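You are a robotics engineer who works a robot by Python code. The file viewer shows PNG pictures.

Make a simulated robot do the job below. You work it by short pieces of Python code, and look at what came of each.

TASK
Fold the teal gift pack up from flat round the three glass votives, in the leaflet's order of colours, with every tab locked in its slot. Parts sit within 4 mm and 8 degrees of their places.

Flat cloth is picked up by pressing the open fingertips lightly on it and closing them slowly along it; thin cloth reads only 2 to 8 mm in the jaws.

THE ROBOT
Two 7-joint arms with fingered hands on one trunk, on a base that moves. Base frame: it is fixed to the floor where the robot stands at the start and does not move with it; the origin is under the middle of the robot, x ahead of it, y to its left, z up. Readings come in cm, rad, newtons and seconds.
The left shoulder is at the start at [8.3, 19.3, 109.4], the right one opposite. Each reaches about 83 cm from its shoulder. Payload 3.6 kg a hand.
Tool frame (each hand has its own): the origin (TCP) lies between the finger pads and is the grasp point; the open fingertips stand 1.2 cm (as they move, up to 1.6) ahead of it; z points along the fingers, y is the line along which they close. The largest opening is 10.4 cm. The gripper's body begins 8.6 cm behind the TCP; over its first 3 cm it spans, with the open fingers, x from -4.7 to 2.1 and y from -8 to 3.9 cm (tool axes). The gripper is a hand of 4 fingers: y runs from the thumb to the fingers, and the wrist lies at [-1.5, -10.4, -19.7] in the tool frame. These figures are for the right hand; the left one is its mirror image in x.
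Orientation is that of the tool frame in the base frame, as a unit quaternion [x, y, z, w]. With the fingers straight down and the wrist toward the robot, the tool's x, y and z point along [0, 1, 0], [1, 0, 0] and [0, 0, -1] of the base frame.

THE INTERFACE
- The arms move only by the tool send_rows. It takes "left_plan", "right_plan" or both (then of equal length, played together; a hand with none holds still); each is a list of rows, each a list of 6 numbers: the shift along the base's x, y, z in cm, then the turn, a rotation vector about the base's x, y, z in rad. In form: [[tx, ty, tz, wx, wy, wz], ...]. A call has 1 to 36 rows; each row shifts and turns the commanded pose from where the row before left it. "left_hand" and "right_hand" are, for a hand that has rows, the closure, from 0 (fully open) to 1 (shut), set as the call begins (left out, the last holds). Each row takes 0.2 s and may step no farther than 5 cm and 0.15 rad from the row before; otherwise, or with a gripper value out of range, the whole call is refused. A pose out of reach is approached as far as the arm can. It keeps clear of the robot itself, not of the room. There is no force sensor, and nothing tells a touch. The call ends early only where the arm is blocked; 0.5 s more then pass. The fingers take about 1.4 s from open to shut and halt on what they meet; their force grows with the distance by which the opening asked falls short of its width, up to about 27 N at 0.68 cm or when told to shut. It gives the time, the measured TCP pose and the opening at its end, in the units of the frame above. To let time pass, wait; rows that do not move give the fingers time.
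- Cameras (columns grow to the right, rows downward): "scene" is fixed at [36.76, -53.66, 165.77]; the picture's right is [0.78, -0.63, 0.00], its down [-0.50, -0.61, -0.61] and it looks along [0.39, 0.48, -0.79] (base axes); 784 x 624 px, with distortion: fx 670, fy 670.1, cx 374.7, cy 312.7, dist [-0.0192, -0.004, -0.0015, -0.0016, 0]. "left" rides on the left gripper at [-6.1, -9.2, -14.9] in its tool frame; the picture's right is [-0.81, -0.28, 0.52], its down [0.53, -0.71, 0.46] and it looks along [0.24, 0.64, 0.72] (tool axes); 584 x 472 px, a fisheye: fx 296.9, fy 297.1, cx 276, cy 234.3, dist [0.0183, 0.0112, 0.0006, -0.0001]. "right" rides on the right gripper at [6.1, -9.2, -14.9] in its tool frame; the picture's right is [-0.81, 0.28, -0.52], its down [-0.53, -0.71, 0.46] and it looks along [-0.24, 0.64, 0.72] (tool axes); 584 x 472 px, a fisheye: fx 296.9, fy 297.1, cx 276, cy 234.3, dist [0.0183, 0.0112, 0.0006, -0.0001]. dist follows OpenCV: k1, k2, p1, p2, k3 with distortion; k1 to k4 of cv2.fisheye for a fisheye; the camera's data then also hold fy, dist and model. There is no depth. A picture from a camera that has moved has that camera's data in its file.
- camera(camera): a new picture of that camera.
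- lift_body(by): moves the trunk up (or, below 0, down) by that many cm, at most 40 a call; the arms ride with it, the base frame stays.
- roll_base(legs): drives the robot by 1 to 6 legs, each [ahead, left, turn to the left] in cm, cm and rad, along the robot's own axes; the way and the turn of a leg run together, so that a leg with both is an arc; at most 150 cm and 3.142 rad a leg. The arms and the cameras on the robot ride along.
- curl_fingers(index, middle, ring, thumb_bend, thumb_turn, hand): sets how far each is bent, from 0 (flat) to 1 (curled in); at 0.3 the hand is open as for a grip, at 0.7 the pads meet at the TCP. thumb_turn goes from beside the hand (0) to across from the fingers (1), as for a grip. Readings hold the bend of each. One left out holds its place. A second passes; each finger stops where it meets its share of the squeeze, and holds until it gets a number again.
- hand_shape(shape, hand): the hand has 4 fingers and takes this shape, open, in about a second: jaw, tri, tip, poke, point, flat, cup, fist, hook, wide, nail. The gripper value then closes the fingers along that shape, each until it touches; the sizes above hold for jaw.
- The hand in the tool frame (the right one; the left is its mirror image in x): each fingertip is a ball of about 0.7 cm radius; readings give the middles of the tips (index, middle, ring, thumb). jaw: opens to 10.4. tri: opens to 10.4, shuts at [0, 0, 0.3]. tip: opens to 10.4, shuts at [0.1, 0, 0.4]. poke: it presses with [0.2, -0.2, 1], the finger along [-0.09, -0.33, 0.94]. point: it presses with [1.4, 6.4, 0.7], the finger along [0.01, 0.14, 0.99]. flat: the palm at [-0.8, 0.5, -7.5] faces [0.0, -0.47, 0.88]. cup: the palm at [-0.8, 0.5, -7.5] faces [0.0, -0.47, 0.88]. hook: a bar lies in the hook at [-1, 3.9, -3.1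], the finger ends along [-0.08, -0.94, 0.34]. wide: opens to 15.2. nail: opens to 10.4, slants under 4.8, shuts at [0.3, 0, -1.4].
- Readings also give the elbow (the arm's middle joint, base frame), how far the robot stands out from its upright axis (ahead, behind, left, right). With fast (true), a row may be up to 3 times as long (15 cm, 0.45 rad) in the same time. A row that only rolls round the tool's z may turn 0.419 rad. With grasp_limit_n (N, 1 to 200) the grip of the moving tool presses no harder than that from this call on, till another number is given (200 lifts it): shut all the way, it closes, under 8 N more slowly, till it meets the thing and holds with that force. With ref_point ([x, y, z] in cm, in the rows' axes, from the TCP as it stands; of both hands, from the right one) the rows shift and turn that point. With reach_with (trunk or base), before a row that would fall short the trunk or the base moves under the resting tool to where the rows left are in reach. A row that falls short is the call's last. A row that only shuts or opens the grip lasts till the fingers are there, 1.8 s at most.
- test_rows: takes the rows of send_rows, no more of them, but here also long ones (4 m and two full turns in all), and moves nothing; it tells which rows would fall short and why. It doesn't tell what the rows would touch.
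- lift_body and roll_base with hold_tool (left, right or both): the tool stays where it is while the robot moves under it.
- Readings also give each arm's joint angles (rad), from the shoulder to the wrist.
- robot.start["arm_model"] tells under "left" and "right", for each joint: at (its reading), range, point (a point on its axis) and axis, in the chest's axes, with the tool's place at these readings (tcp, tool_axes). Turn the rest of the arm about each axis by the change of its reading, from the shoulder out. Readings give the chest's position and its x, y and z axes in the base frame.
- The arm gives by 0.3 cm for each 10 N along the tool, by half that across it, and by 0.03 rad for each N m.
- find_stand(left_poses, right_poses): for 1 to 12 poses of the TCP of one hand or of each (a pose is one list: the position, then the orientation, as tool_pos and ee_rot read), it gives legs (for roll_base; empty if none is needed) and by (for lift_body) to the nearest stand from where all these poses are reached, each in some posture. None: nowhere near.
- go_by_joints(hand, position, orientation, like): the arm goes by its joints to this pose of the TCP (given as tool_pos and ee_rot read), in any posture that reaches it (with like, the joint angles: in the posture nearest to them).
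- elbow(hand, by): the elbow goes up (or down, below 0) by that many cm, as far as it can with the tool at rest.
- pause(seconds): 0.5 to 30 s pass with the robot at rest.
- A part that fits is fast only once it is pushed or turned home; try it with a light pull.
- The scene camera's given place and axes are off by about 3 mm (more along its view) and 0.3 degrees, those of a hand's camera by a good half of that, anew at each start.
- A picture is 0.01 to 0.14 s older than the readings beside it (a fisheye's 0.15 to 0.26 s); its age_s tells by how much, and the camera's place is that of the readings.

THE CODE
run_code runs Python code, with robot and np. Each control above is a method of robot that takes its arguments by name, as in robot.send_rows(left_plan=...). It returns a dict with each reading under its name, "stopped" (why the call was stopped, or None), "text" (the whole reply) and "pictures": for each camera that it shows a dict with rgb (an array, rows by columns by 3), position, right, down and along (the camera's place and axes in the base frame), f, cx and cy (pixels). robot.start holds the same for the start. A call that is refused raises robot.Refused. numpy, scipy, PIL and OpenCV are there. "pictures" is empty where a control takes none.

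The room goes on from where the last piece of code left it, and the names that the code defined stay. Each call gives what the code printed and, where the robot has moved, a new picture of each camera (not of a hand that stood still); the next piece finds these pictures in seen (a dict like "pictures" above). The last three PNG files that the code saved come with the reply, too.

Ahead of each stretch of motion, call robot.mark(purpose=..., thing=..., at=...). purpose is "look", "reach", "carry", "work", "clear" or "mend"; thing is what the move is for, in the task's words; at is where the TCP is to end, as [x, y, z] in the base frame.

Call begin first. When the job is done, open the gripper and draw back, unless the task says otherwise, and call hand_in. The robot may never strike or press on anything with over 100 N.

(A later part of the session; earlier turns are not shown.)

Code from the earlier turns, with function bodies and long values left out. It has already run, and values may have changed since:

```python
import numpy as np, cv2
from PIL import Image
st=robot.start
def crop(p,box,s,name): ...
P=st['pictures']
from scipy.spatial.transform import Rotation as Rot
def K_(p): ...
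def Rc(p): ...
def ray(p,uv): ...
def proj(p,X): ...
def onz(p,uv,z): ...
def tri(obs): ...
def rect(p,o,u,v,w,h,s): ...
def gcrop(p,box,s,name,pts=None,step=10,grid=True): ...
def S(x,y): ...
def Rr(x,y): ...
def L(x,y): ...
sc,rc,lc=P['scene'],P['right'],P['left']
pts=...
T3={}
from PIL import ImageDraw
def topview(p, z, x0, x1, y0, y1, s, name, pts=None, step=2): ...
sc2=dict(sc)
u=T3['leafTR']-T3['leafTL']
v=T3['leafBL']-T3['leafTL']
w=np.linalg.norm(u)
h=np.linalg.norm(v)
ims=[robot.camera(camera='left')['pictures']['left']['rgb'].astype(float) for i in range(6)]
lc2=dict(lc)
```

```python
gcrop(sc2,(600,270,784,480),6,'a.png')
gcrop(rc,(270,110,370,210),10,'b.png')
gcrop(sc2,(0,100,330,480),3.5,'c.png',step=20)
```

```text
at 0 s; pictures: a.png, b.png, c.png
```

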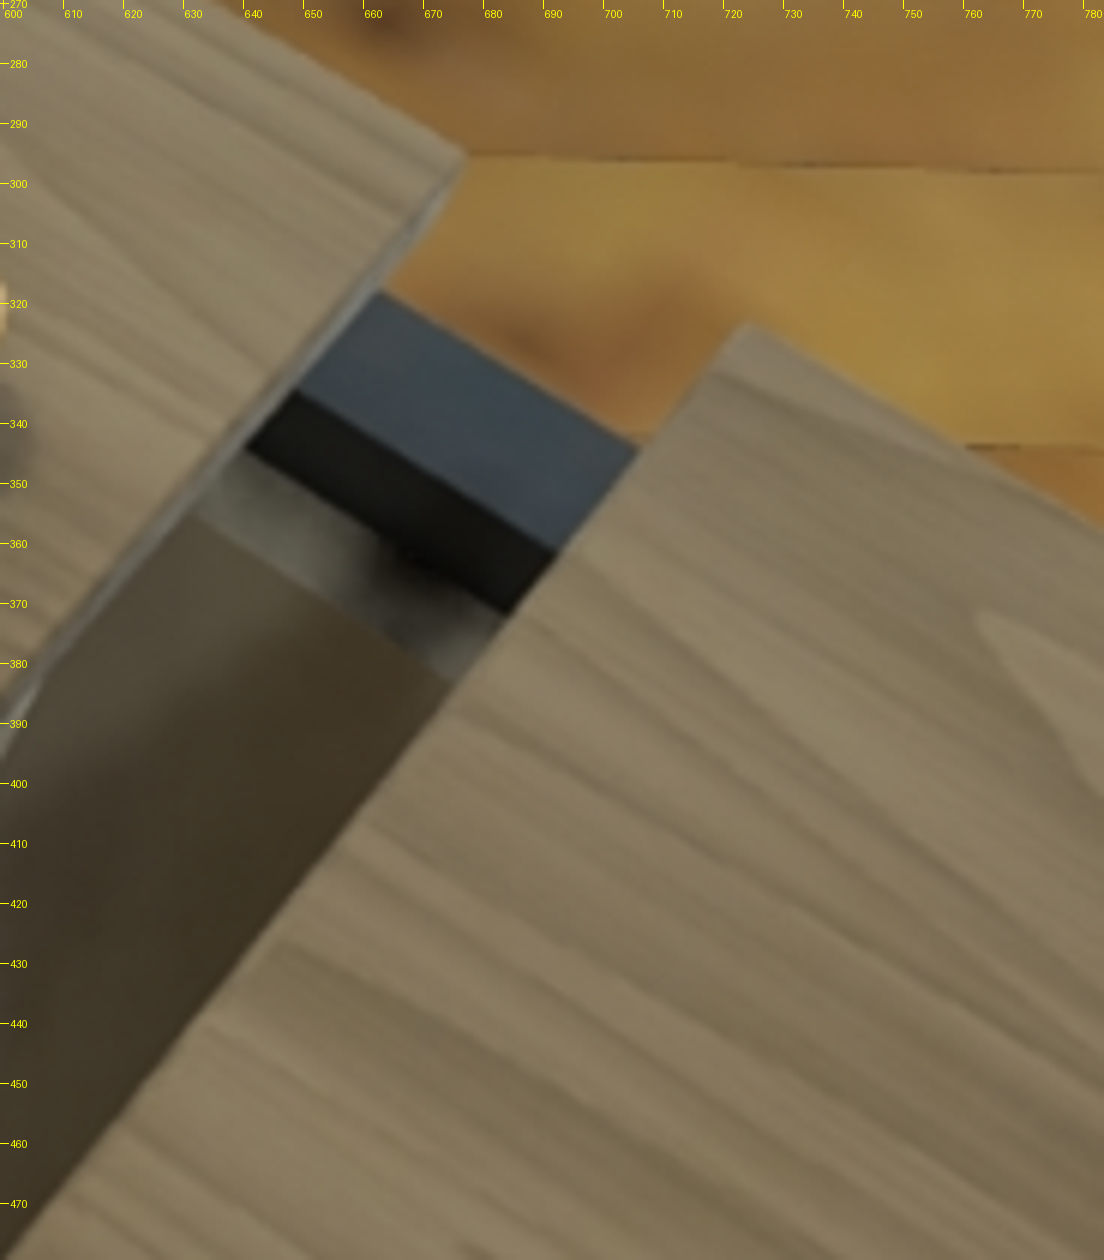

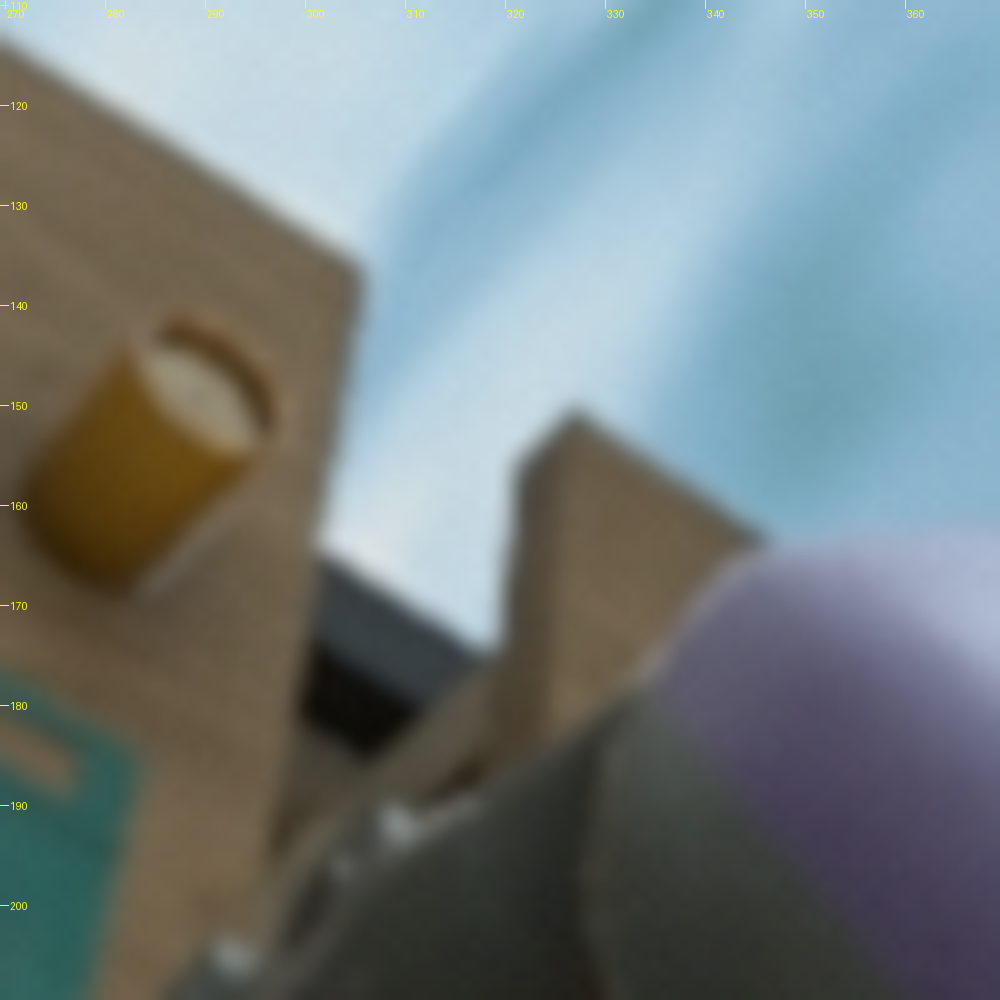

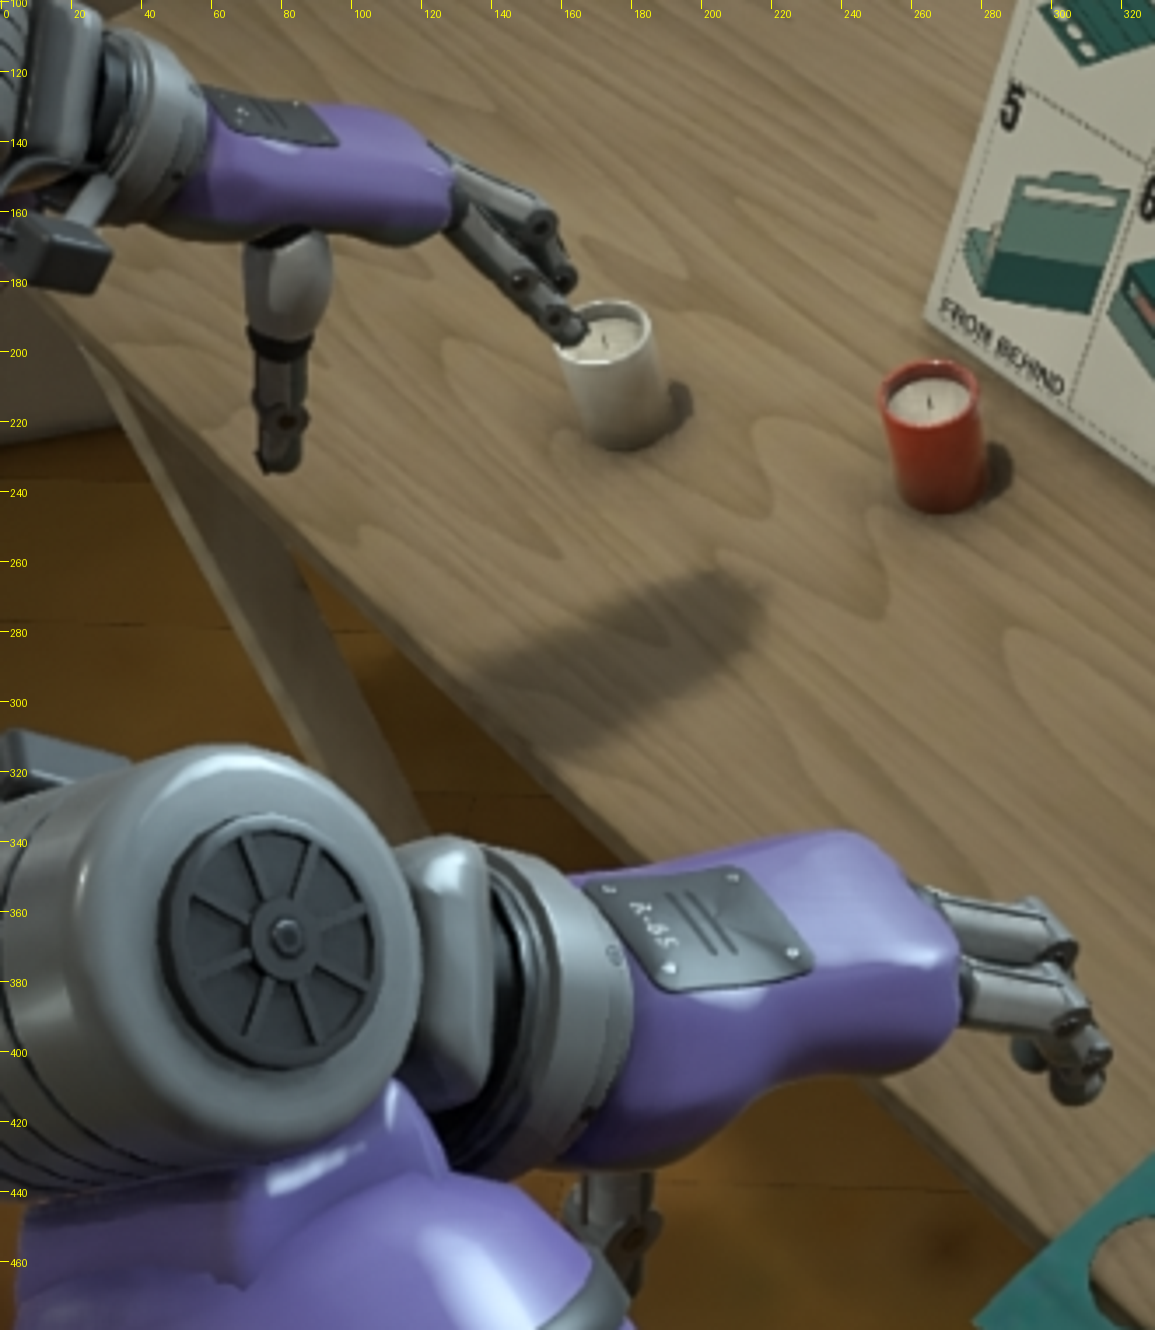

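```python
X,e=tri([(sc,(724,322.6)),(rc,(327,150)),(lc,(416.6,2.5))]);print('other table corner',X,e); OT=X
X,e=tri([(sc,(677,294.5)),(rc,(306,136)),(lc,(397.5,14))]);print('far right corner',X,e)
X,e=tri([(sc,S(672,1135)),(rc,Rr(858,1165))]);print('near right corner',X,e)
print('other edge',onz(sc,[(724,322.6),(600,478),(490,620)],OT[2]))
print('table',onz(sc,[(677,294.5),(433,574),(211,23),(12,183),(84,252),(250,405)],82.8))
ZT=82.8
yaw=np.radians(7.3)
def frame(yaw): return np.array([np.cos(yaw),np.sin(yaw),0]),np.array([-np.sin(yaw),np.cos(yaw),0])
U,V=frame(yaw);W=np.array([0,0,1.])
O=np.array([64.7,-24.6,82.95])
def packview(p,O,U,V,u0,u1,v0,v1,s,name,w=0,step=1):
    im=Image.fromarray(rect(p,O+u0*U+v1*V+w*W,U,-V,u1-u0,v1-v0,s)); d=ImageDraw.Draw(im)
    for x in range(int(np.ceil(u0)),int(u1)+1,step):
        X=(x-u0)*s; d.line([X,0,X,10],fill='yellow'); d.text((X-4,12),str(x),fill='yellow')
    for y in range(int(np.ceil(v0)),int(v1)+1,step):
        Y=(v1-y)*s; d.line([0,Y,10,Y],fill='yellow'); d.text((12,Y-5),str(y),fill='yellow')
    im.save(name); return np.array(im)
im=packview(sc2,O,U,V,-15,29,-15,12,36,'a.png')
im=rect(sc2,O-15*U+12*V,U,-V,44,27,40).astype(float)
g=im[:,:,1]
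from scipy.ndimage import gaussian_filter1d as gf
from scipy.signal import find_peaks
for v0,v1 in [(9.2,8.4),(4,2),(-2,-4),(-8.4,-9.2)]:
    pr=g[int((12-v0)*40):int((12-v1)*40)].mean(0); pr=gf(pr,3)-gf(pr,20)
    pk,_=find_peaks(-pr,prominence=2.5); print(v0,v1,np.round((pk+.5)/40-15,2))
t=im[:,:,1]-im[:,:,0]
def edges(pr,o,sg):
    th=22; s=pr>th; idx=np.where(s[1:]!=s[:-1])[0]; return np.round(o+sg*(idx+1)/40,2)
for v in [9,6,3,0,-3,-6,-9]: print('v',v,edges(t[int((12-v)*40)-8:int((12-v)*40)+8].mean(0),-15,1))
for u in [-12,-7.1,-3.9,2,7.2,12,18,23.5,26]: print('u',u,edges(t[:,int((u+15)*40)-2:int((u+15)*40)+2].mean(1),12,-1))
```

```text
other table corner [119.393 -39.502  82.367] [array([ 0.8, -0.9]), array([-0.3, -0.4]), array([0.9, 0.3])]
far right corner [118.45  -31.282  82.357] [array([ 0.4, -1.1]), array([-0. , -0.3]), array([0.9, 0.5])]
near right corner [ 57.719 -38.991  83.154] [array([ 0., -0.]), array([-0.,  0.])]
other edge [[119.135 -39.533  82.367]
 [ 83.453 -43.82   82.367]
 [ 59.522 -47.103  82.367]]
table [[117.766 -31.492  82.8  ]
 [ 57.795 -39.033  82.8  ]
 [102.61   88.663  82.8  ]
 [ 44.674  62.634  82.8  ]
 [ 47.693  37.616  82.8  ]
 [ 53.413  -5.228  82.8  ]]
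9.2 8.4 [-13.54 -11.91 -10.44  -6.96  -4.69  -3.24  -1.54  -0.06   1.51   2.59   7.89  12.29  13.26  14.84  21.91  25.36  27.36  28.41]
4 2 [-13.54 -12.16 -10.41  -6.44  -3.94  -3.21  -0.11   2.09   7.86  14.84  16.16  21.86  24.54  26.71  28.39]
-2 -4 [-13.59 -10.46  -8.44  -7.24  -3.96  -3.29  -1.96  -0.16   7.86  10.41  14.74  17.36  21.79  23.16  24.51  26.69  28.71]
-8.4 -9.2 [-13.59 -12.26 -10.41  -5.54  -3.29  -0.14   2.89   7.96  14.81  17.84  21.89  23.66  26.39  27.19]
v 9 [-13.28  25.55]
v 6 [-13.48  -9.75  -4.9    6.85   7.25  22.83  24.6   25.55]
v 3 [-13.3   -4.3   -3.9   22.8   24.58  26.88]
v 0 [-13.5   -9.78  -4.93  -4.32  -3.9    6.8    7.23  22.78  24.58  26.9 ]
v -3 [-13.32  -4.32  -3.93  22.78  24.55  26.85]
v -6 [-13.5   -9.85  -4.95   6.77   7.18  22.72  24.55  25.48]
v -9 [-13.3   25.45]
u -12 [ 9.65 -9.38]
u -7.1 [ 9.75  8.48  3.55  2.53 -2.38 -3.38 -8.3  -9.57]
u -3.9 [ 9.72  4.22  3.72  3.35  3.18  3.12  3.1   2.72  2.68  2.65  2.62  2.53  2.45  1.25  0.93  0.9   0.62 -0.12 -0.15 -0.2  -0.25 -0.4  -0.43 -9.57]
u 2 [ 9.72 -9.6 ]
u 7.2 [ 9.7   7.08  4.92  1.   -0.72 -9.62]
u 12 [ 9.7  -9.62]
u 18 [ 9.68 -9.68]
u 23.5 [ 9.65  8.1  -8.12 -9.65]
u 26 [ 4.4 -4.4]
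at 0 s; pictures: a.png
```

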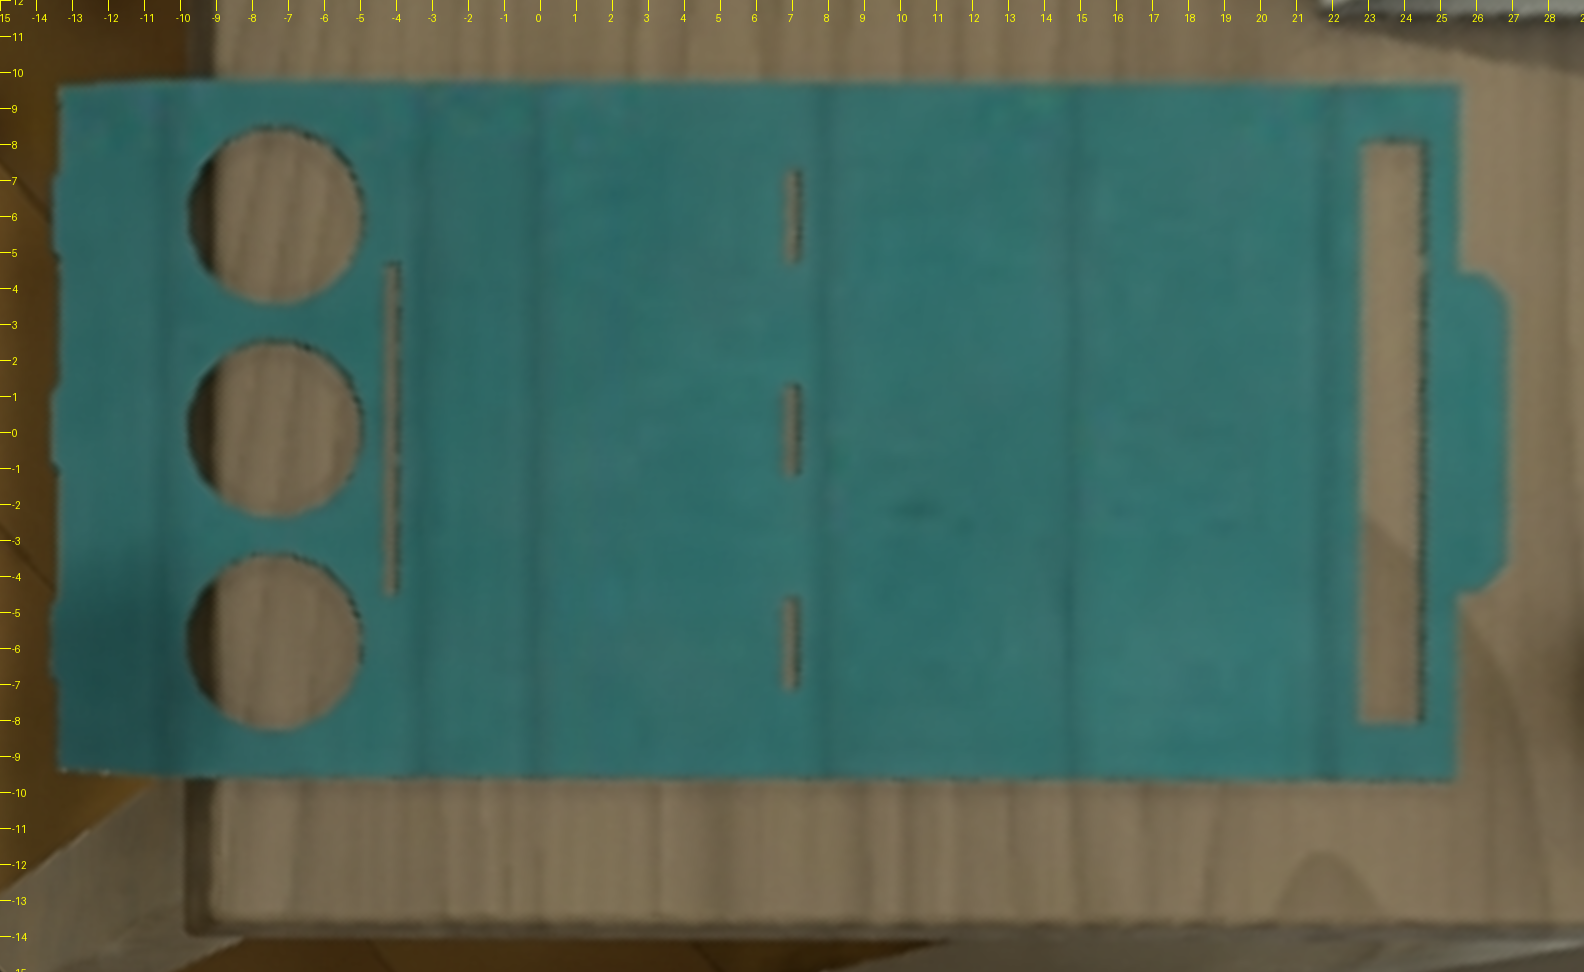

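```python
def bright(p,g=1.8):
    q=dict(p); q['rgb']=(255*(p['rgb']/255.)**(1/g)).astype(np.uint8); return q
gcrop(bright(rc),(0,300,460,472),3,'a.png',step=20)
gcrop(bright(lc2),(400,150,584,472),4,'b.png',step=20)
print(onz(rc,[(38,436),(5,408),(165,345),(205,360),(378,404)],0))
print(onz(lc,[(500,464),(550,434),(522,275),(552,243),(293,437)],0))
print(onz(sc,[(535,506)],0))
gcrop(bright(lc2,1.4),(0,130,360,472),3.5,'c.png',step=20)
```

```text
[[   5.025   -4.419    0.   ]
 [   7.321   11.324    0.   ]
 [  63.42   -33.173    0.   ]
 [  65.725  -51.865    0.   ]
 [  79.892 -162.897    0.   ]]
[[  8.374   8.557   0.   ]
 [  8.378 -11.094   0.   ]
 [ 62.96  -32.785   0.   ]
 [ 65.475 -51.927   0.   ]
 [ 49.076  77.897   0.   ]]
[[110.545 -28.399   0.   ]]
at 0 s; pictures: a.png, b.png, c.png
```

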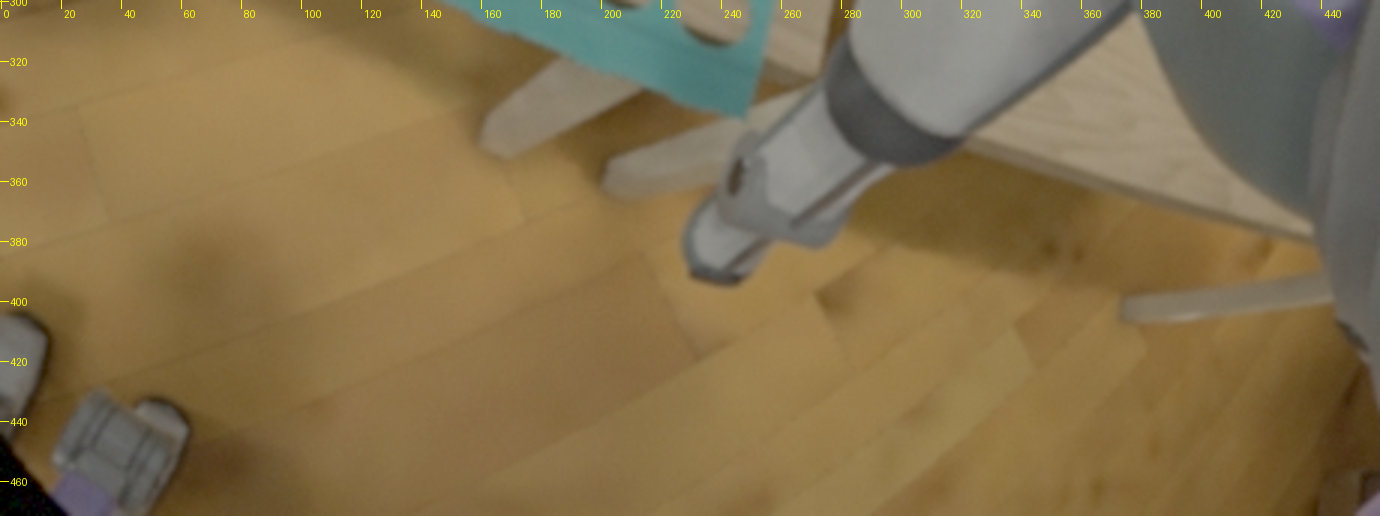

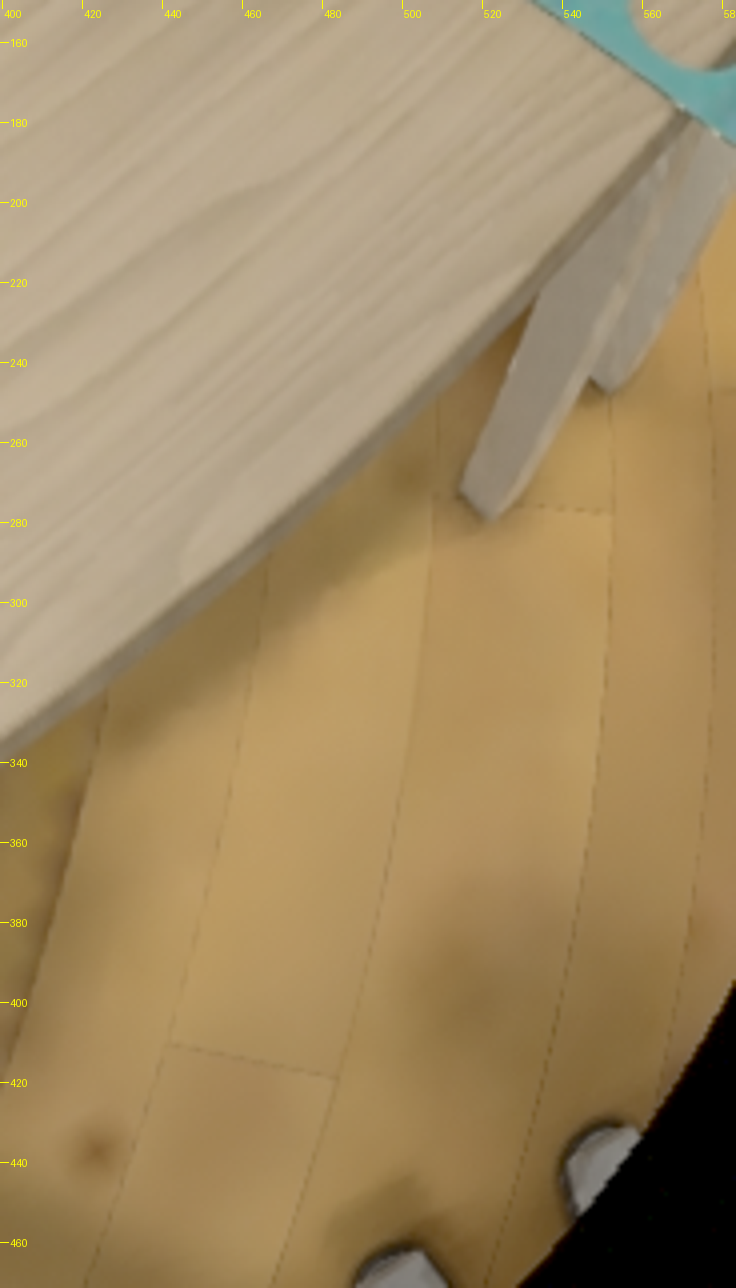

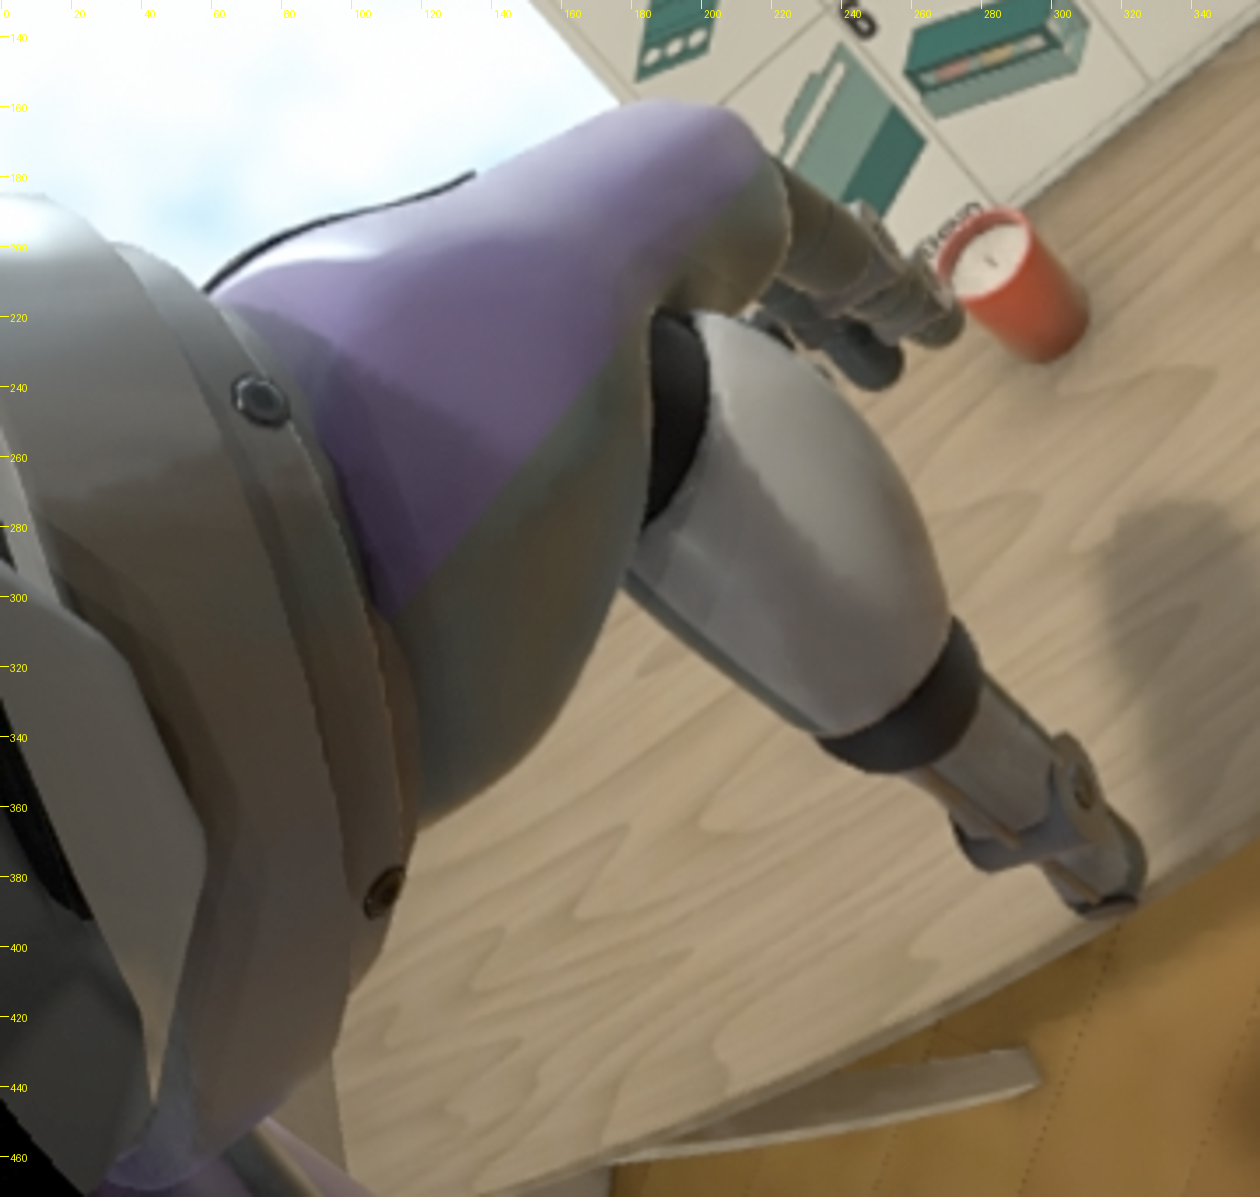

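```python
AM=st['arm_model']
def fk_chest(h,q):
    m=AM[h]; R=np.eye(3); t=np.zeros(3); pts=[];axs=[]
    for i in range(7):
        p=R@np.array(m['point'][i])+t; a=R@np.array(m['axis'][i]); a/=np.linalg.norm(a)
        pts.append(p);axs.append(a)
        Ri=Rot.from_rotvec(a*(q[i]-m['at'][i])).as_matrix()
        R=Ri@R; t=Ri@(t-p)+p
    return R@np.array(m['tcp'])+t, R@np.array(m['tool_axes']).T, np.array(pts),np.array(axs)
def chest_at(x,y,hd,dz=0):
    Rz=Rot.from_euler('z',hd).as_matrix()
    return np.array([x,y,dz])+Rz@np.array([6.54,0.1,110.46]), Rz@np.array(st['chest axes']).T
def fk(h,q,C):
    p,R,pts,axs=fk_chest(h,q); return C[0]+C[1]@p, C[1]@R, C[0]+pts@C[1].T, axs@C[1].T
def ik(h,p,R,C,q0,it=60,null=0.15):
    rg=np.array(AM[h]['range']); q=np.array(q0,float); mid=rg.mean(1); hw=(rg[:,1]-rg[:,0])/2
    for k in range(it):
        pc,Rc_,pts,axs=fk(h,q,C)
        e=np.r_[(p-pc)/30,Rot.from_matrix(R@Rc_.T).as_rotvec()]
        J=np.r_[np.cross(axs,pc-pts).T/30,axs.T]
        Ji=J.T@np.linalg.inv(J@J.T+1e-3*np.eye(6))
        x=(q-mid)/hw; g=-x**5*null*(k<it-8)
        dq=Ji@e+(np.eye(7)-Ji@J)@g
        dq*=min(1,0.3/max(np.abs(dq).max(),1e-9))
        q=np.clip(q+dq,rg[:,0],rg[:,1])
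    pc,Rc_,pts,axs=fk(h,q,C)
    return q,np.linalg.norm(p-pc),np.linalg.norm(Rot.from_matrix(R@Rc_.T).as_rotvec()),pts
C0=(np.array(st['chest position']),np.array(st['chest axes']).T)
print(fk('left',st['left_joint angles'],C0)[:3])
O=np.array([64.7,-24.6,82.95])-0.12*U+0.05*V   # front crease of the base
L1,L2,L3=3.14,7.18,2.87
def leg_pose(t1,t2,t3,phi,side,a=1.6,inset=0.8):
    # side=+1: left edge; angles in deg. thumb on the outer face
    D=lambda t:-np.cos(np.radians(t))*U+np.sin(np.radians(t))*W
    th=t1+t2+t3; d=D(th); n=-np.cos(np.radians(th))*W-np.sin(np.radians(th))*U
    p=O+L1*D(t1)+L2*D(t1+t2)+a*d+side*(9.55-inset)*V
    z=np.cos(np.radians(phi))*(-side*V)+np.sin(np.radians(phi))*d; y=-n; x=np.cross(y,z)
    return p,np.array([x,y,z]).T
def path1(side):
    out=[]
    for t in np.linspace(0,1,19):
        th=270*t; phi=np.interp(th,[0,60,200,250,270],[-35,-35,20,32,32])
        out.append(leg_pose(90*t,90*t,90*t,phi,side))
    return out
def run_path(h,poses,C,q0,pr=True):
    q=q0;res=[]
    for i,(p,R) in enumerate(poses):
        q,ep,er,pts=ik(h,p,R,C,q,it=80 if i==0 else 25); res.append((q,ep,er,pts))
        if pr: print(i,np.round(q,2),round(ep,1),round(er,2),'elb',np.round(pts[3]),'wr',np.round(pts[5]))
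    return res
def stand(u,v,hd=yaw,dz=0):
    p=O+u*U+v*V; return chest_at(p[0],p[1],hd,dz)
rng=np.random.default_rng(0)
def allsol(h,p,R,C,n=30):
    rg=np.array(AM[h]['range']);S_=[]
    for i in range(n):
        q,ep,er,pts=ik(h,p,R,C,rng.uniform(rg[:,0],rg[:,1]),it=70)
        if ep<.1 and er<.01 and not any(np.abs(q-s[0]).max()<.5 for s in S_): S_.append((q,pts))
    return S_
C=stand(-42,5)
for h,side in [('left',1)]:
    ps=path1(side)
    for q,pts in allsol(h,*ps[9],C,12):
        print('mid',np.round(q,2),np.round(pts[3]))
```

```text
(array([ 52.366,  19.364, 103.119]), array([[-0.001,  1.   , -0.002],
       [ 1.   ,  0.001,  0.001],
       [ 0.001, -0.002, -1.   ]]), array([[  8.328,  12.5  , 109.371],
       [  8.328,  19.3  , 109.371],
       [ 14.896,  25.368, 106.592],
       [ 32.091,  38.372, 102.046],
       [ 37.064,  33.543, 108.784],
       [ 41.949,  20.845, 122.861],
       [ 45.255,  20.853, 118.464]]))
mid [-0.8   1.92  1.01  2.4   1.07 -0.21  2.5 ] [ 37.  25. 110.]
mid [ 0.72  0.66 -0.17  2.4  -1.88  1.2  -1.26] [32. 15. 85.]
mid [ 1.55  1.26 -1.25  2.4  -1.85  0.46 -0.96] [ 35.  25. 103.]
at 0 s; pictures: none, as the robot has not moved
```

```python
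def both(h,ps,C,q0,pr=True):
    m=len(ps)//2
    a=run_path(h,ps[m::-1],C,q0,False)[::-1]; b=run_path(h,ps[m:],C,a[-1][0],False)
    res=a[:-1]+b
    if pr:
        for i,(q,ep,er,pts) in enumerate(res):
            if i%2==0: print(i,np.round(q,2),round(ep,1),round(er,2),'elb',np.round(pts[3]),'wr',np.round(pts[5]))
    return res
for (u,v) in [(-45,0),(-45,15),(-50,8)]:
    print('left stand',u,v); both('left',path1(1),stand(u,v),[1.55,1.26,-1.25,2.4,-1.85,0.46,-0.96])
```

```text
left stand -45 0
0 [ 0.31  0.87 -0.71  1.88 -2.83 -1.14 -2.97] 0.0 0.0 elb [19. 12. 88.] wr [39. -2. 73.]
2 [-0.03  0.95 -0.33  2.31 -2.61 -0.54 -2.76] 0.0 0.0 elb [14. 13. 92.] wr [36. -2. 83.]
4 [-0.07  0.87  0.03  2.51 -2.41  0.24 -2.39] 4.5 0.09 elb [13. 12. 92.] wr [39. -0. 91.]
6 [ 0.59  1.43 -0.46  2.51 -2.58  0.22 -1.22] 0.2 0.0 elb [ 24.  21. 104.] wr [45.  1. 99.]
8 [ 1.42  1.39 -1.13  2.34 -1.53  0.36 -1.6 ] 0.0 0.0 elb [ 29.  21. 105.] wr [ 50.   2. 101.]
10 [ 1.44  1.27 -1.05  2.18 -1.3   0.62 -1.25] 0.0 0.0 elb [ 32.  20. 103.] wr [ 55.   3. 101.]
12 [ 1.54  1.15 -1.08  2.04 -1.23  0.85 -0.75] 0.0 0.0 elb [ 35.  19. 102.] wr [ 59.   3. 102.]
14 [ 1.67  1.01 -1.15  1.83 -1.14  1.12 -0.31] 0.0 0.0 elb [ 40.  17. 102.] wr [ 65.   2. 103.]
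16 [ 1.82  0.81 -1.3   1.48 -0.93  1.42 -0.05] 0.0 0.0 elb [ 45.  13. 102.] wr [ 72.   2. 102.]
18 [ 1.89  0.54 -1.53  0.93 -0.63  1.77  0.03] 0.0 0.0 elb [ 51.   7. 102.] wr [79.  2. 96.]
left stand -45 15
0 [ 0.44  0.51 -0.9   1.85 -2.86 -0.86 -3.  ] 1.1 0.19 elb [20. 18. 81.] wr [40. -2. 72.]
2 [ 0.19  0.45 -0.67  2.29 -2.8  -0.17 -2.97] 0.0 0.0 elb [14. 16. 82.] wr [36. -2. 83.]
4 [ 0.2   0.16 -0.5   2.51 -2.86  0.73 -2.63] 3.0 0.06 elb [14.  7. 80.] wr [39. -2. 92.]
6 [ 0.82  0.56 -0.69  2.51 -2.72  1.   -1.54] 0.8 0.02 elb [31. 21. 83.] wr [45.  1. 98.]
8 [ 1.26  0.76 -0.94  2.37 -2.36  0.86 -0.92] 0.0 0.0 elb [38. 27. 92.] wr [ 50.   2. 101.]
10 [ 1.32  0.71 -0.9   2.21 -2.03  0.92 -0.63] 0.0 0.0 elb [40. 26. 92.] wr [ 55.   3. 101.]
12 [ 1.44  0.66 -0.96  2.05 -1.81  1.01 -0.24] 0.0 0.0 elb [42. 25. 94.] wr [ 59.   3. 102.]
14 [ 1.61  0.59 -1.07  1.83 -1.52  1.13  0.08] 0.0 0.0 elb [46. 23. 97.] wr [ 65.   2. 103.]
16 [ 1.76  0.47 -1.21  1.45 -1.15  1.31  0.22] 0.0 0.0 elb [49. 20. 99.] wr [ 72.   2. 102.]
18 [ 1.83  0.24 -1.39  0.88 -0.75  1.62  0.21] 0.0 0.0 elb [ 53.  13. 100.] wr [79.  2. 96.]
left stand -50 8
0 [ 0.54  0.67 -0.85  1.8  -2.84 -0.95 -3.  ] 0.0 0.0 elb [19. 15. 83.] wr [39. -2. 73.]
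2 [ 0.3   0.67 -0.55  2.24 -2.65 -0.25 -2.82] 0.0 0.0 elb [13. 15. 84.] wr [36. -2. 83.]
4 [ 0.38  0.49 -0.32  2.51 -2.63  0.62 -2.4 ] 0.0 0.0 elb [15. 11. 81.] wr [38. -2. 94.]
6 [ 1.01  0.95 -0.73  2.4  -2.47  0.64 -1.45] 0.0 0.0 elb [27. 23. 92.] wr [44.  1. 99.]
8 [ 1.5   1.03 -1.14  2.21 -1.97  0.54 -1.16] 0.0 0.0 elb [32. 24. 99.] wr [ 50.   2. 101.]
10 [ 1.56  0.94 -1.12  2.03 -1.6   0.69 -0.96] 0.0 0.0 elb [34. 23. 99.] wr [ 55.   3. 101.]
12 [ 1.64  0.85 -1.14  1.87 -1.42  0.87 -0.57] 0.0 0.0 elb [37. 21. 99.] wr [ 59.   3. 102.]
14 [ 1.75  0.72 -1.2   1.62 -1.24  1.11 -0.22] 0.0 0.0 elb [ 41.  19. 101.] wr [ 65.   2. 103.]
16 [ 1.87  0.52 -1.33  1.2  -0.97  1.42 -0.04] 0.0 0.0 elb [ 45.  14. 102.] wr [ 72.   2. 102.]
18 [ 1.93 -0.   -1.47  0.08 -0.74  2.01 -0.15] 0.4 0.02 elb [ 50.  -2. 103.] wr [78.  2. 97.]
at 0 s; pictures: none, as the robot has not moved
```

```python
def family(h,p,R,C,n=72):
    # all postures, by elbow swivel (numerical continuation)
    out=[]
    rg=np.array(AM[h]['range']); big=rg.copy()
    sols=allsol(h,p,R,C,8)
    return sols
def ik_elb(h,p,R,C,q0,edir,it=60,lim=False):
    q=np.array(q0,float); rg=np.array(AM[h]['range'])
    for k in range(it):
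        pc,Rc_,pts,axs=fk(h,q,C)
        e=np.r_[(p-pc)/30,Rot.from_matrix(R@Rc_.T).as_rotvec()]
        J=np.r_[np.cross(axs,pc-pts).T/30,axs.T]
        sh,el,wr=pts[1],pts[3],pts[5]; a=(wr-sh)/np.linalg.norm(wr-sh)
        dn=-W-(-W@a)*a; dn/=np.linalg.norm(dn); sd=np.cross(a,dn)*(1 if h=='left' else -1)
        r=el-sh; sw=np.arctan2(r@sd,r@dn); rr=np.hypot(r@sd,r@dn)
        tdir=(-np.sin(sw)*dn+np.cos(sw)*sd)/rr
        Je=np.array([np.cross(axs[i],el-pts[i])@tdir if i<3 else 0 for i in range(7)])
        Jf=np.r_[J,[Je*0.3]]; ef=np.r_[e,(edir-sw)*0.3]
        dq=np.linalg.solve(Jf.T@Jf+1e-4*np.eye(7),Jf.T@ef); dq*=min(1,0.3/max(np.abs(dq).max(),1e-9)); q+=dq
    return q,np.linalg.norm(e),pts
for (u,v) in [(-45,-8),(-45,3),(-40,3)]:
  C=stand(u,v)
  for phi in [30,40]:
    for sw in [30,60,90,120]:
        q,e,pts=ik_elb('left',*leg_pose(90,90,90,phi,1),C,[1.89,0.54,-1.53,0.93,-0.63,1.77,0.03],np.radians(sw))
        print('end',u,v,phi,sw,np.round(q,2),round(e,3))
C=stand(-45,3)
for phi in [-25,-45,-70,-90]:
  for t3 in [0,20]:
    for sw in [20,50,80]:
        q,e,pts=ik_elb('left',*leg_pose(0,0,t3,phi,1),C,[0.31,0.87,-0.71,1.88,-2.83,-1.14,-2.97],np.radians(sw))
        print('start',phi,t3,sw,np.round(q,2),round(e,3))
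```

```text
end -45 -8 30 30 [ 1.54  0.39 -0.35  0.77 -1.52  2.31  0.1 ] 0.0
end -45 -8 30 60 [ 1.66  0.54 -0.9   0.77 -1.08  2.12  0.03] 0.0
end -45 -8 30 90 [ 1.87  0.61 -1.5   0.77 -0.66  1.96 -0.12] 0.0
end -45 -8 30 120 [ 2.09  0.57 -2.11  0.77 -0.24  1.87 -0.31] 0.0
end -45 -8 40 30 [ 1.54  0.38 -0.36  0.89 -1.6   2.32  0.23] 0.0
end -45 -8 40 60 [ 1.68  0.55 -0.91  0.89 -1.16  2.09  0.18] 0.0
end -45 -8 40 90 [ 1.92  0.63 -1.52  0.89 -0.75  1.9   0.03] 0.0
end -45 -8 40 120 [ 2.18  0.57 -2.14  0.89 -0.33  1.79 -0.17] 0.0
end -45 3 30 30 [ 1.5   0.26 -0.45  0.94 -1.43  2.12  0.29] 0.0
end -45 3 30 60 [ 1.65  0.43 -0.98  0.94 -1.    1.89  0.2 ] 0.0
end -45 3 30 90 [ 1.89  0.5  -1.56  0.94 -0.58  1.72  0.03] 0.0
end -45 3 30 120 [ 2.14  0.44 -2.14  0.94 -0.14  1.63 -0.2 ] 0.0
end -45 3 40 30 [ 1.52  0.24 -0.47  0.99 -1.53  2.15  0.42] 0.0
end -45 3 40 60 [ 1.69  0.42 -0.99  0.99 -1.1   1.9   0.35] 0.0
end -45 3 40 90 [ 1.95  0.49 -1.57  0.99 -0.68  1.7   0.18] 0.0
end -45 3 40 120 [ 2.2   0.42 -2.15  1.   -0.24  1.59 -0.05] 0.0
end -40 3 30 30 [ 1.31  0.33 -0.4   1.3  -1.34  2.09  0.48] 0.0
end -40 3 30 60 [ 1.51  0.57 -0.92  1.3  -0.98  1.79  0.34] 0.0
end -40 3 30 90 [ 1.86  0.67 -1.55  1.3  -0.59  1.56  0.11] 0.0
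end -40 3 30 120 [ 2.22  0.58 -2.19  1.3  -0.15  1.44 -0.19] 0.0
end -40 3 40 30 [ 1.35  0.31 -0.43  1.34 -1.43  2.13  0.62] 0.0
end -40 3 40 60 [ 1.57  0.55 -0.94  1.34 -1.07  1.81  0.5 ] 0.0
end -40 3 40 90 [ 1.92  0.65 -1.57  1.34 -0.69  1.55  0.29] 0.0
end -40 3 40 120 [ 2.28  0.56 -2.2   1.34 -0.25  1.4  -0.01] 0.0
start -25 0 20 [ 0.15  0.16  0.02  1.83 -3.82 -1.32 -1.99] 0.0
start -25 0 50 [ 0.22  0.55 -0.35  1.83 -3.37 -1.13 -2.4 ] 0.0
start -25 0 80 [ 0.52  0.88 -0.89  1.83 -2.87 -1.14 -2.87] 0.0
start -25 20 20 [ 0.03  0.12  0.08  2.02 -3.97 -1.08 -1.61] 0.0
start -25 20 50 [ 0.07  0.55 -0.24  2.02 -3.44 -0.83 -2.08] 0.0
start -25 20 80 [ 0.34  0.93 -0.73  2.02 -2.76 -0.85 -2.7 ] 0.0
start -45 0 20 [-0.02  0.21 -0.12  1.94 -3.57 -1.06 -2.47] 0.0
start -45 0 50 [ 0.11  0.61 -0.49  1.94 -3.02 -0.99 -2.98] 0.0
start -45 0 80 [ 0.52  0.9  -1.1   1.94 -2.51 -1.15 -3.46] 0.0
start -45 20 20 [-0.16  0.2  -0.07  2.19 -3.78 -0.7  -2.08] 0.0
start -45 20 50 [-0.05  0.63 -0.39  2.19 -2.92 -0.59 -2.87] 0.0
start -45 20 80 [ 0.35  0.99 -0.96  2.19 -2.24 -0.86 -3.49] 0.0
start -70 0 20 [ 0.2   0.63 -0.86  1.98 -2.5  -1.13 -3.82] 0.0
start -70 0 50 [ 0.71  0.79 -1.51  1.98 -2.15 -1.46 -4.14] 0.0
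start -70 0 80 [ 1.26  0.67 -2.2   1.98 -1.9  -1.87 -4.34] 0.0
start -70 20 20 [ 0.27  0.81 -1.06  2.28 -1.96 -1.02 -4.21] 0.0
start -70 20 50 [ 0.96  0.87 -1.84  2.28 -1.73 -1.49 -4.35] 0.0
start -70 20 80 [ 1.48  0.61 -2.45  2.28 -1.55 -1.98 -4.38] 0.0
start -90 0 20 [ 0.64  0.59 -1.49  1.92 -2.1  -1.63 -4.47] 0.0
start -90 0 50 [ 1.12  0.51 -2.06  1.92 -1.87 -2.04 -4.65] 0.0
start -90 0 80 [ 1.45  0.24 -2.51  1.92 -1.66 -2.47 -4.76] 0.0
start -90 20 20 [ 0.78  0.65 -1.68  2.24 -1.73 -1.66 -4.74] 0.0
start -90 20 50 [ 1.28  0.48 -2.22  2.24 -1.55 -2.14 -4.77] 0.0
start -90 20 80 [ 1.6   0.14 -2.59  2.24 -1.26 -2.62 -4.66] 0.0
at 0 s; pictures: none, as the robot has not moved
```

```python
gcrop(bright(sc2,1.4),(660,520,784,624),6,'a.png')
gcrop(bright(rc,1.4),(330,20,584,260),4,'b.png',step=20)
for z in (82.8,90,100): print(onz(sc,[(742,617),(775,610)],z))
print(ray(rc,[(470,192),(455,120)]))
C=stand(-44,3)
for th in [35,50]:
  for phi in [-10,-25,-40]:
    for sw in [40,65,90]:
        q,e,pts=ik_elb('left',*leg_pose(0,0,0,0,1)[:1],leg_pose(th,0,0,phi,1)[1],C,[0.31,0.87,-0.71,1.88,-2.83,-.6,-2.6],np.radians(sw))
        print('start',th,phi,sw,np.round(q,2),round(e,3),np.round(pts[3]),np.round(pts[5]))
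def hold_pose(al=28,u=3.6,v=-8.6,tip=(-2.7,0.8,0),yw=0):
    a=np.radians(al); z=np.cos(a)*V-np.sin(a)*W; y=U; R=np.array([np.cross(y,z),y,z]).T
    R=Rot.from_euler('z',np.radians(yw)).as_matrix()@R
    return O+u*U+v*V+0.7*W-R@np.array(tip),R
for sw in [30,60,90]:
    q,e,pts=ik_elb('right',*hold_pose(),C,st['right_joint angles'],np.radians(sw)); print('hold',sw,np.round(q,2),round(e,3),np.round(pts[3]),np.round(pts[5]))
```

```text
[[ 82.428 -65.841  82.8  ]
 [ 86.141 -67.938  82.8  ]]
[[ 78.465 -64.784  90.   ]
 [ 81.856 -66.699  90.   ]]
[[ 72.961 -63.315 100.   ]
 [ 75.904 -64.978 100.   ]]
[[ 0.767 -0.609 -0.2  ]
 [ 0.89  -0.443 -0.108]]
start 35 -10 40 [ 0.08  0.4  -0.1   1.97 -3.76 -0.97 -1.43] 0.0 [14.  3. 83.] [42.  1. 76.]
start 35 -10 65 [ 0.18  0.74 -0.42  1.97 -3.25 -0.84 -1.88] 0.0 [17. 12. 86.] [42.  1. 76.]
start 35 -10 90 [ 0.53  1.01 -0.94  1.97 -2.71 -0.9  -2.37] 0.0 [24. 18. 91.] [42.  1. 76.]
start 35 -25 40 [-0.08  0.37 -0.06  2.15 -3.85 -0.74 -1.54] 0.0 [ 9.  2. 84.] [38. -1. 78.]
start 35 -25 65 [ 0.    0.73 -0.33  2.15 -3.18 -0.59 -2.15] 0.0 [13. 12. 88.] [38. -1. 78.]
start 35 -25 90 [ 0.32  1.04 -0.82  2.15 -2.49 -0.71 -2.78] 0.0 [20. 18. 92.] [38. -1. 78.]
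start 35 -40 40 [-0.21  0.41 -0.13  2.31 -3.73 -0.43 -1.88] 0.0 [ 7.  3. 87.] [34. -3. 81.]
start 35 -40 65 [-0.08  0.78 -0.41  2.31 -2.62 -0.42 -2.92] 0.0 [12. 13. 90.] [34. -3. 81.]
start 35 -40 90 [ 0.33  1.09 -0.95  2.31 -2.03 -0.73 -3.44] 0.0 [20. 19. 93.] [34. -3. 81.]
start 50 -10 40 [ 0.    0.38 -0.04  2.08 -3.92 -0.83 -1.09] 0.0 [12.  3. 83.] [40.  1. 78.]
start 50 -10 65 [ 0.08  0.73 -0.33  2.08 -3.34 -0.64 -1.6 ] 0.0 [15. 12. 87.] [40.  1. 78.]
start 50 -10 90 [ 0.4   1.04 -0.82  2.08 -2.64 -0.7  -2.23] 0.0 [22. 19. 92.] [40.  1. 78.]
start 50 -25 40 [-0.13  0.36 -0.01  2.28 -4.17 -0.6  -1.04] 0.0 [ 8.  2. 85.] [37. -1. 82.]
start 50 -25 65 [-0.07  0.74 -0.25  2.28 -3.35 -0.35 -1.78] 0.0 [12. 12. 89.] [37. -1. 82.]
start 50 -25 90 [ 0.21  1.08 -0.69  2.28 -2.28 -0.49 -2.76] 0.0 [19. 19. 93.] [37. -1. 82.]
start 50 -40 40 [-0.23  0.43 -0.1   2.45 -4.56 -0.27 -0.87] 0.0 [ 6.  3. 88.] [34. -3. 85.]
start 50 -40 65 [-0.12  0.82 -0.34  2.45 -1.86 -0.16 -3.48] 0.0 [11. 13. 91.] [34. -3. 85.]
start 50 -40 90 [ 0.28  1.15 -0.87  2.45 -1.58 -0.58 -3.65] 0.0 [20. 20. 95.] [34. -3. 85.]
hold 30 [ 0.56  0.46  0.06  2.16 -1.94  1.1  -2.48] 0.0 [ 35. -59.  81.] [ 60. -51.  94.]
hold 60 [ 0.62  0.9  -0.26  2.16 -1.86  0.65 -2.28] 0.0 [ 38. -69.  90.] [ 60. -51.  94.]
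hold 90 [ 1.2   1.27 -1.06  2.16 -2.04  0.19 -1.85] 0.0 [ 43. -73. 101.] [ 60. -51.  94.]
at 0 s; pictures: a.png, b.png
```

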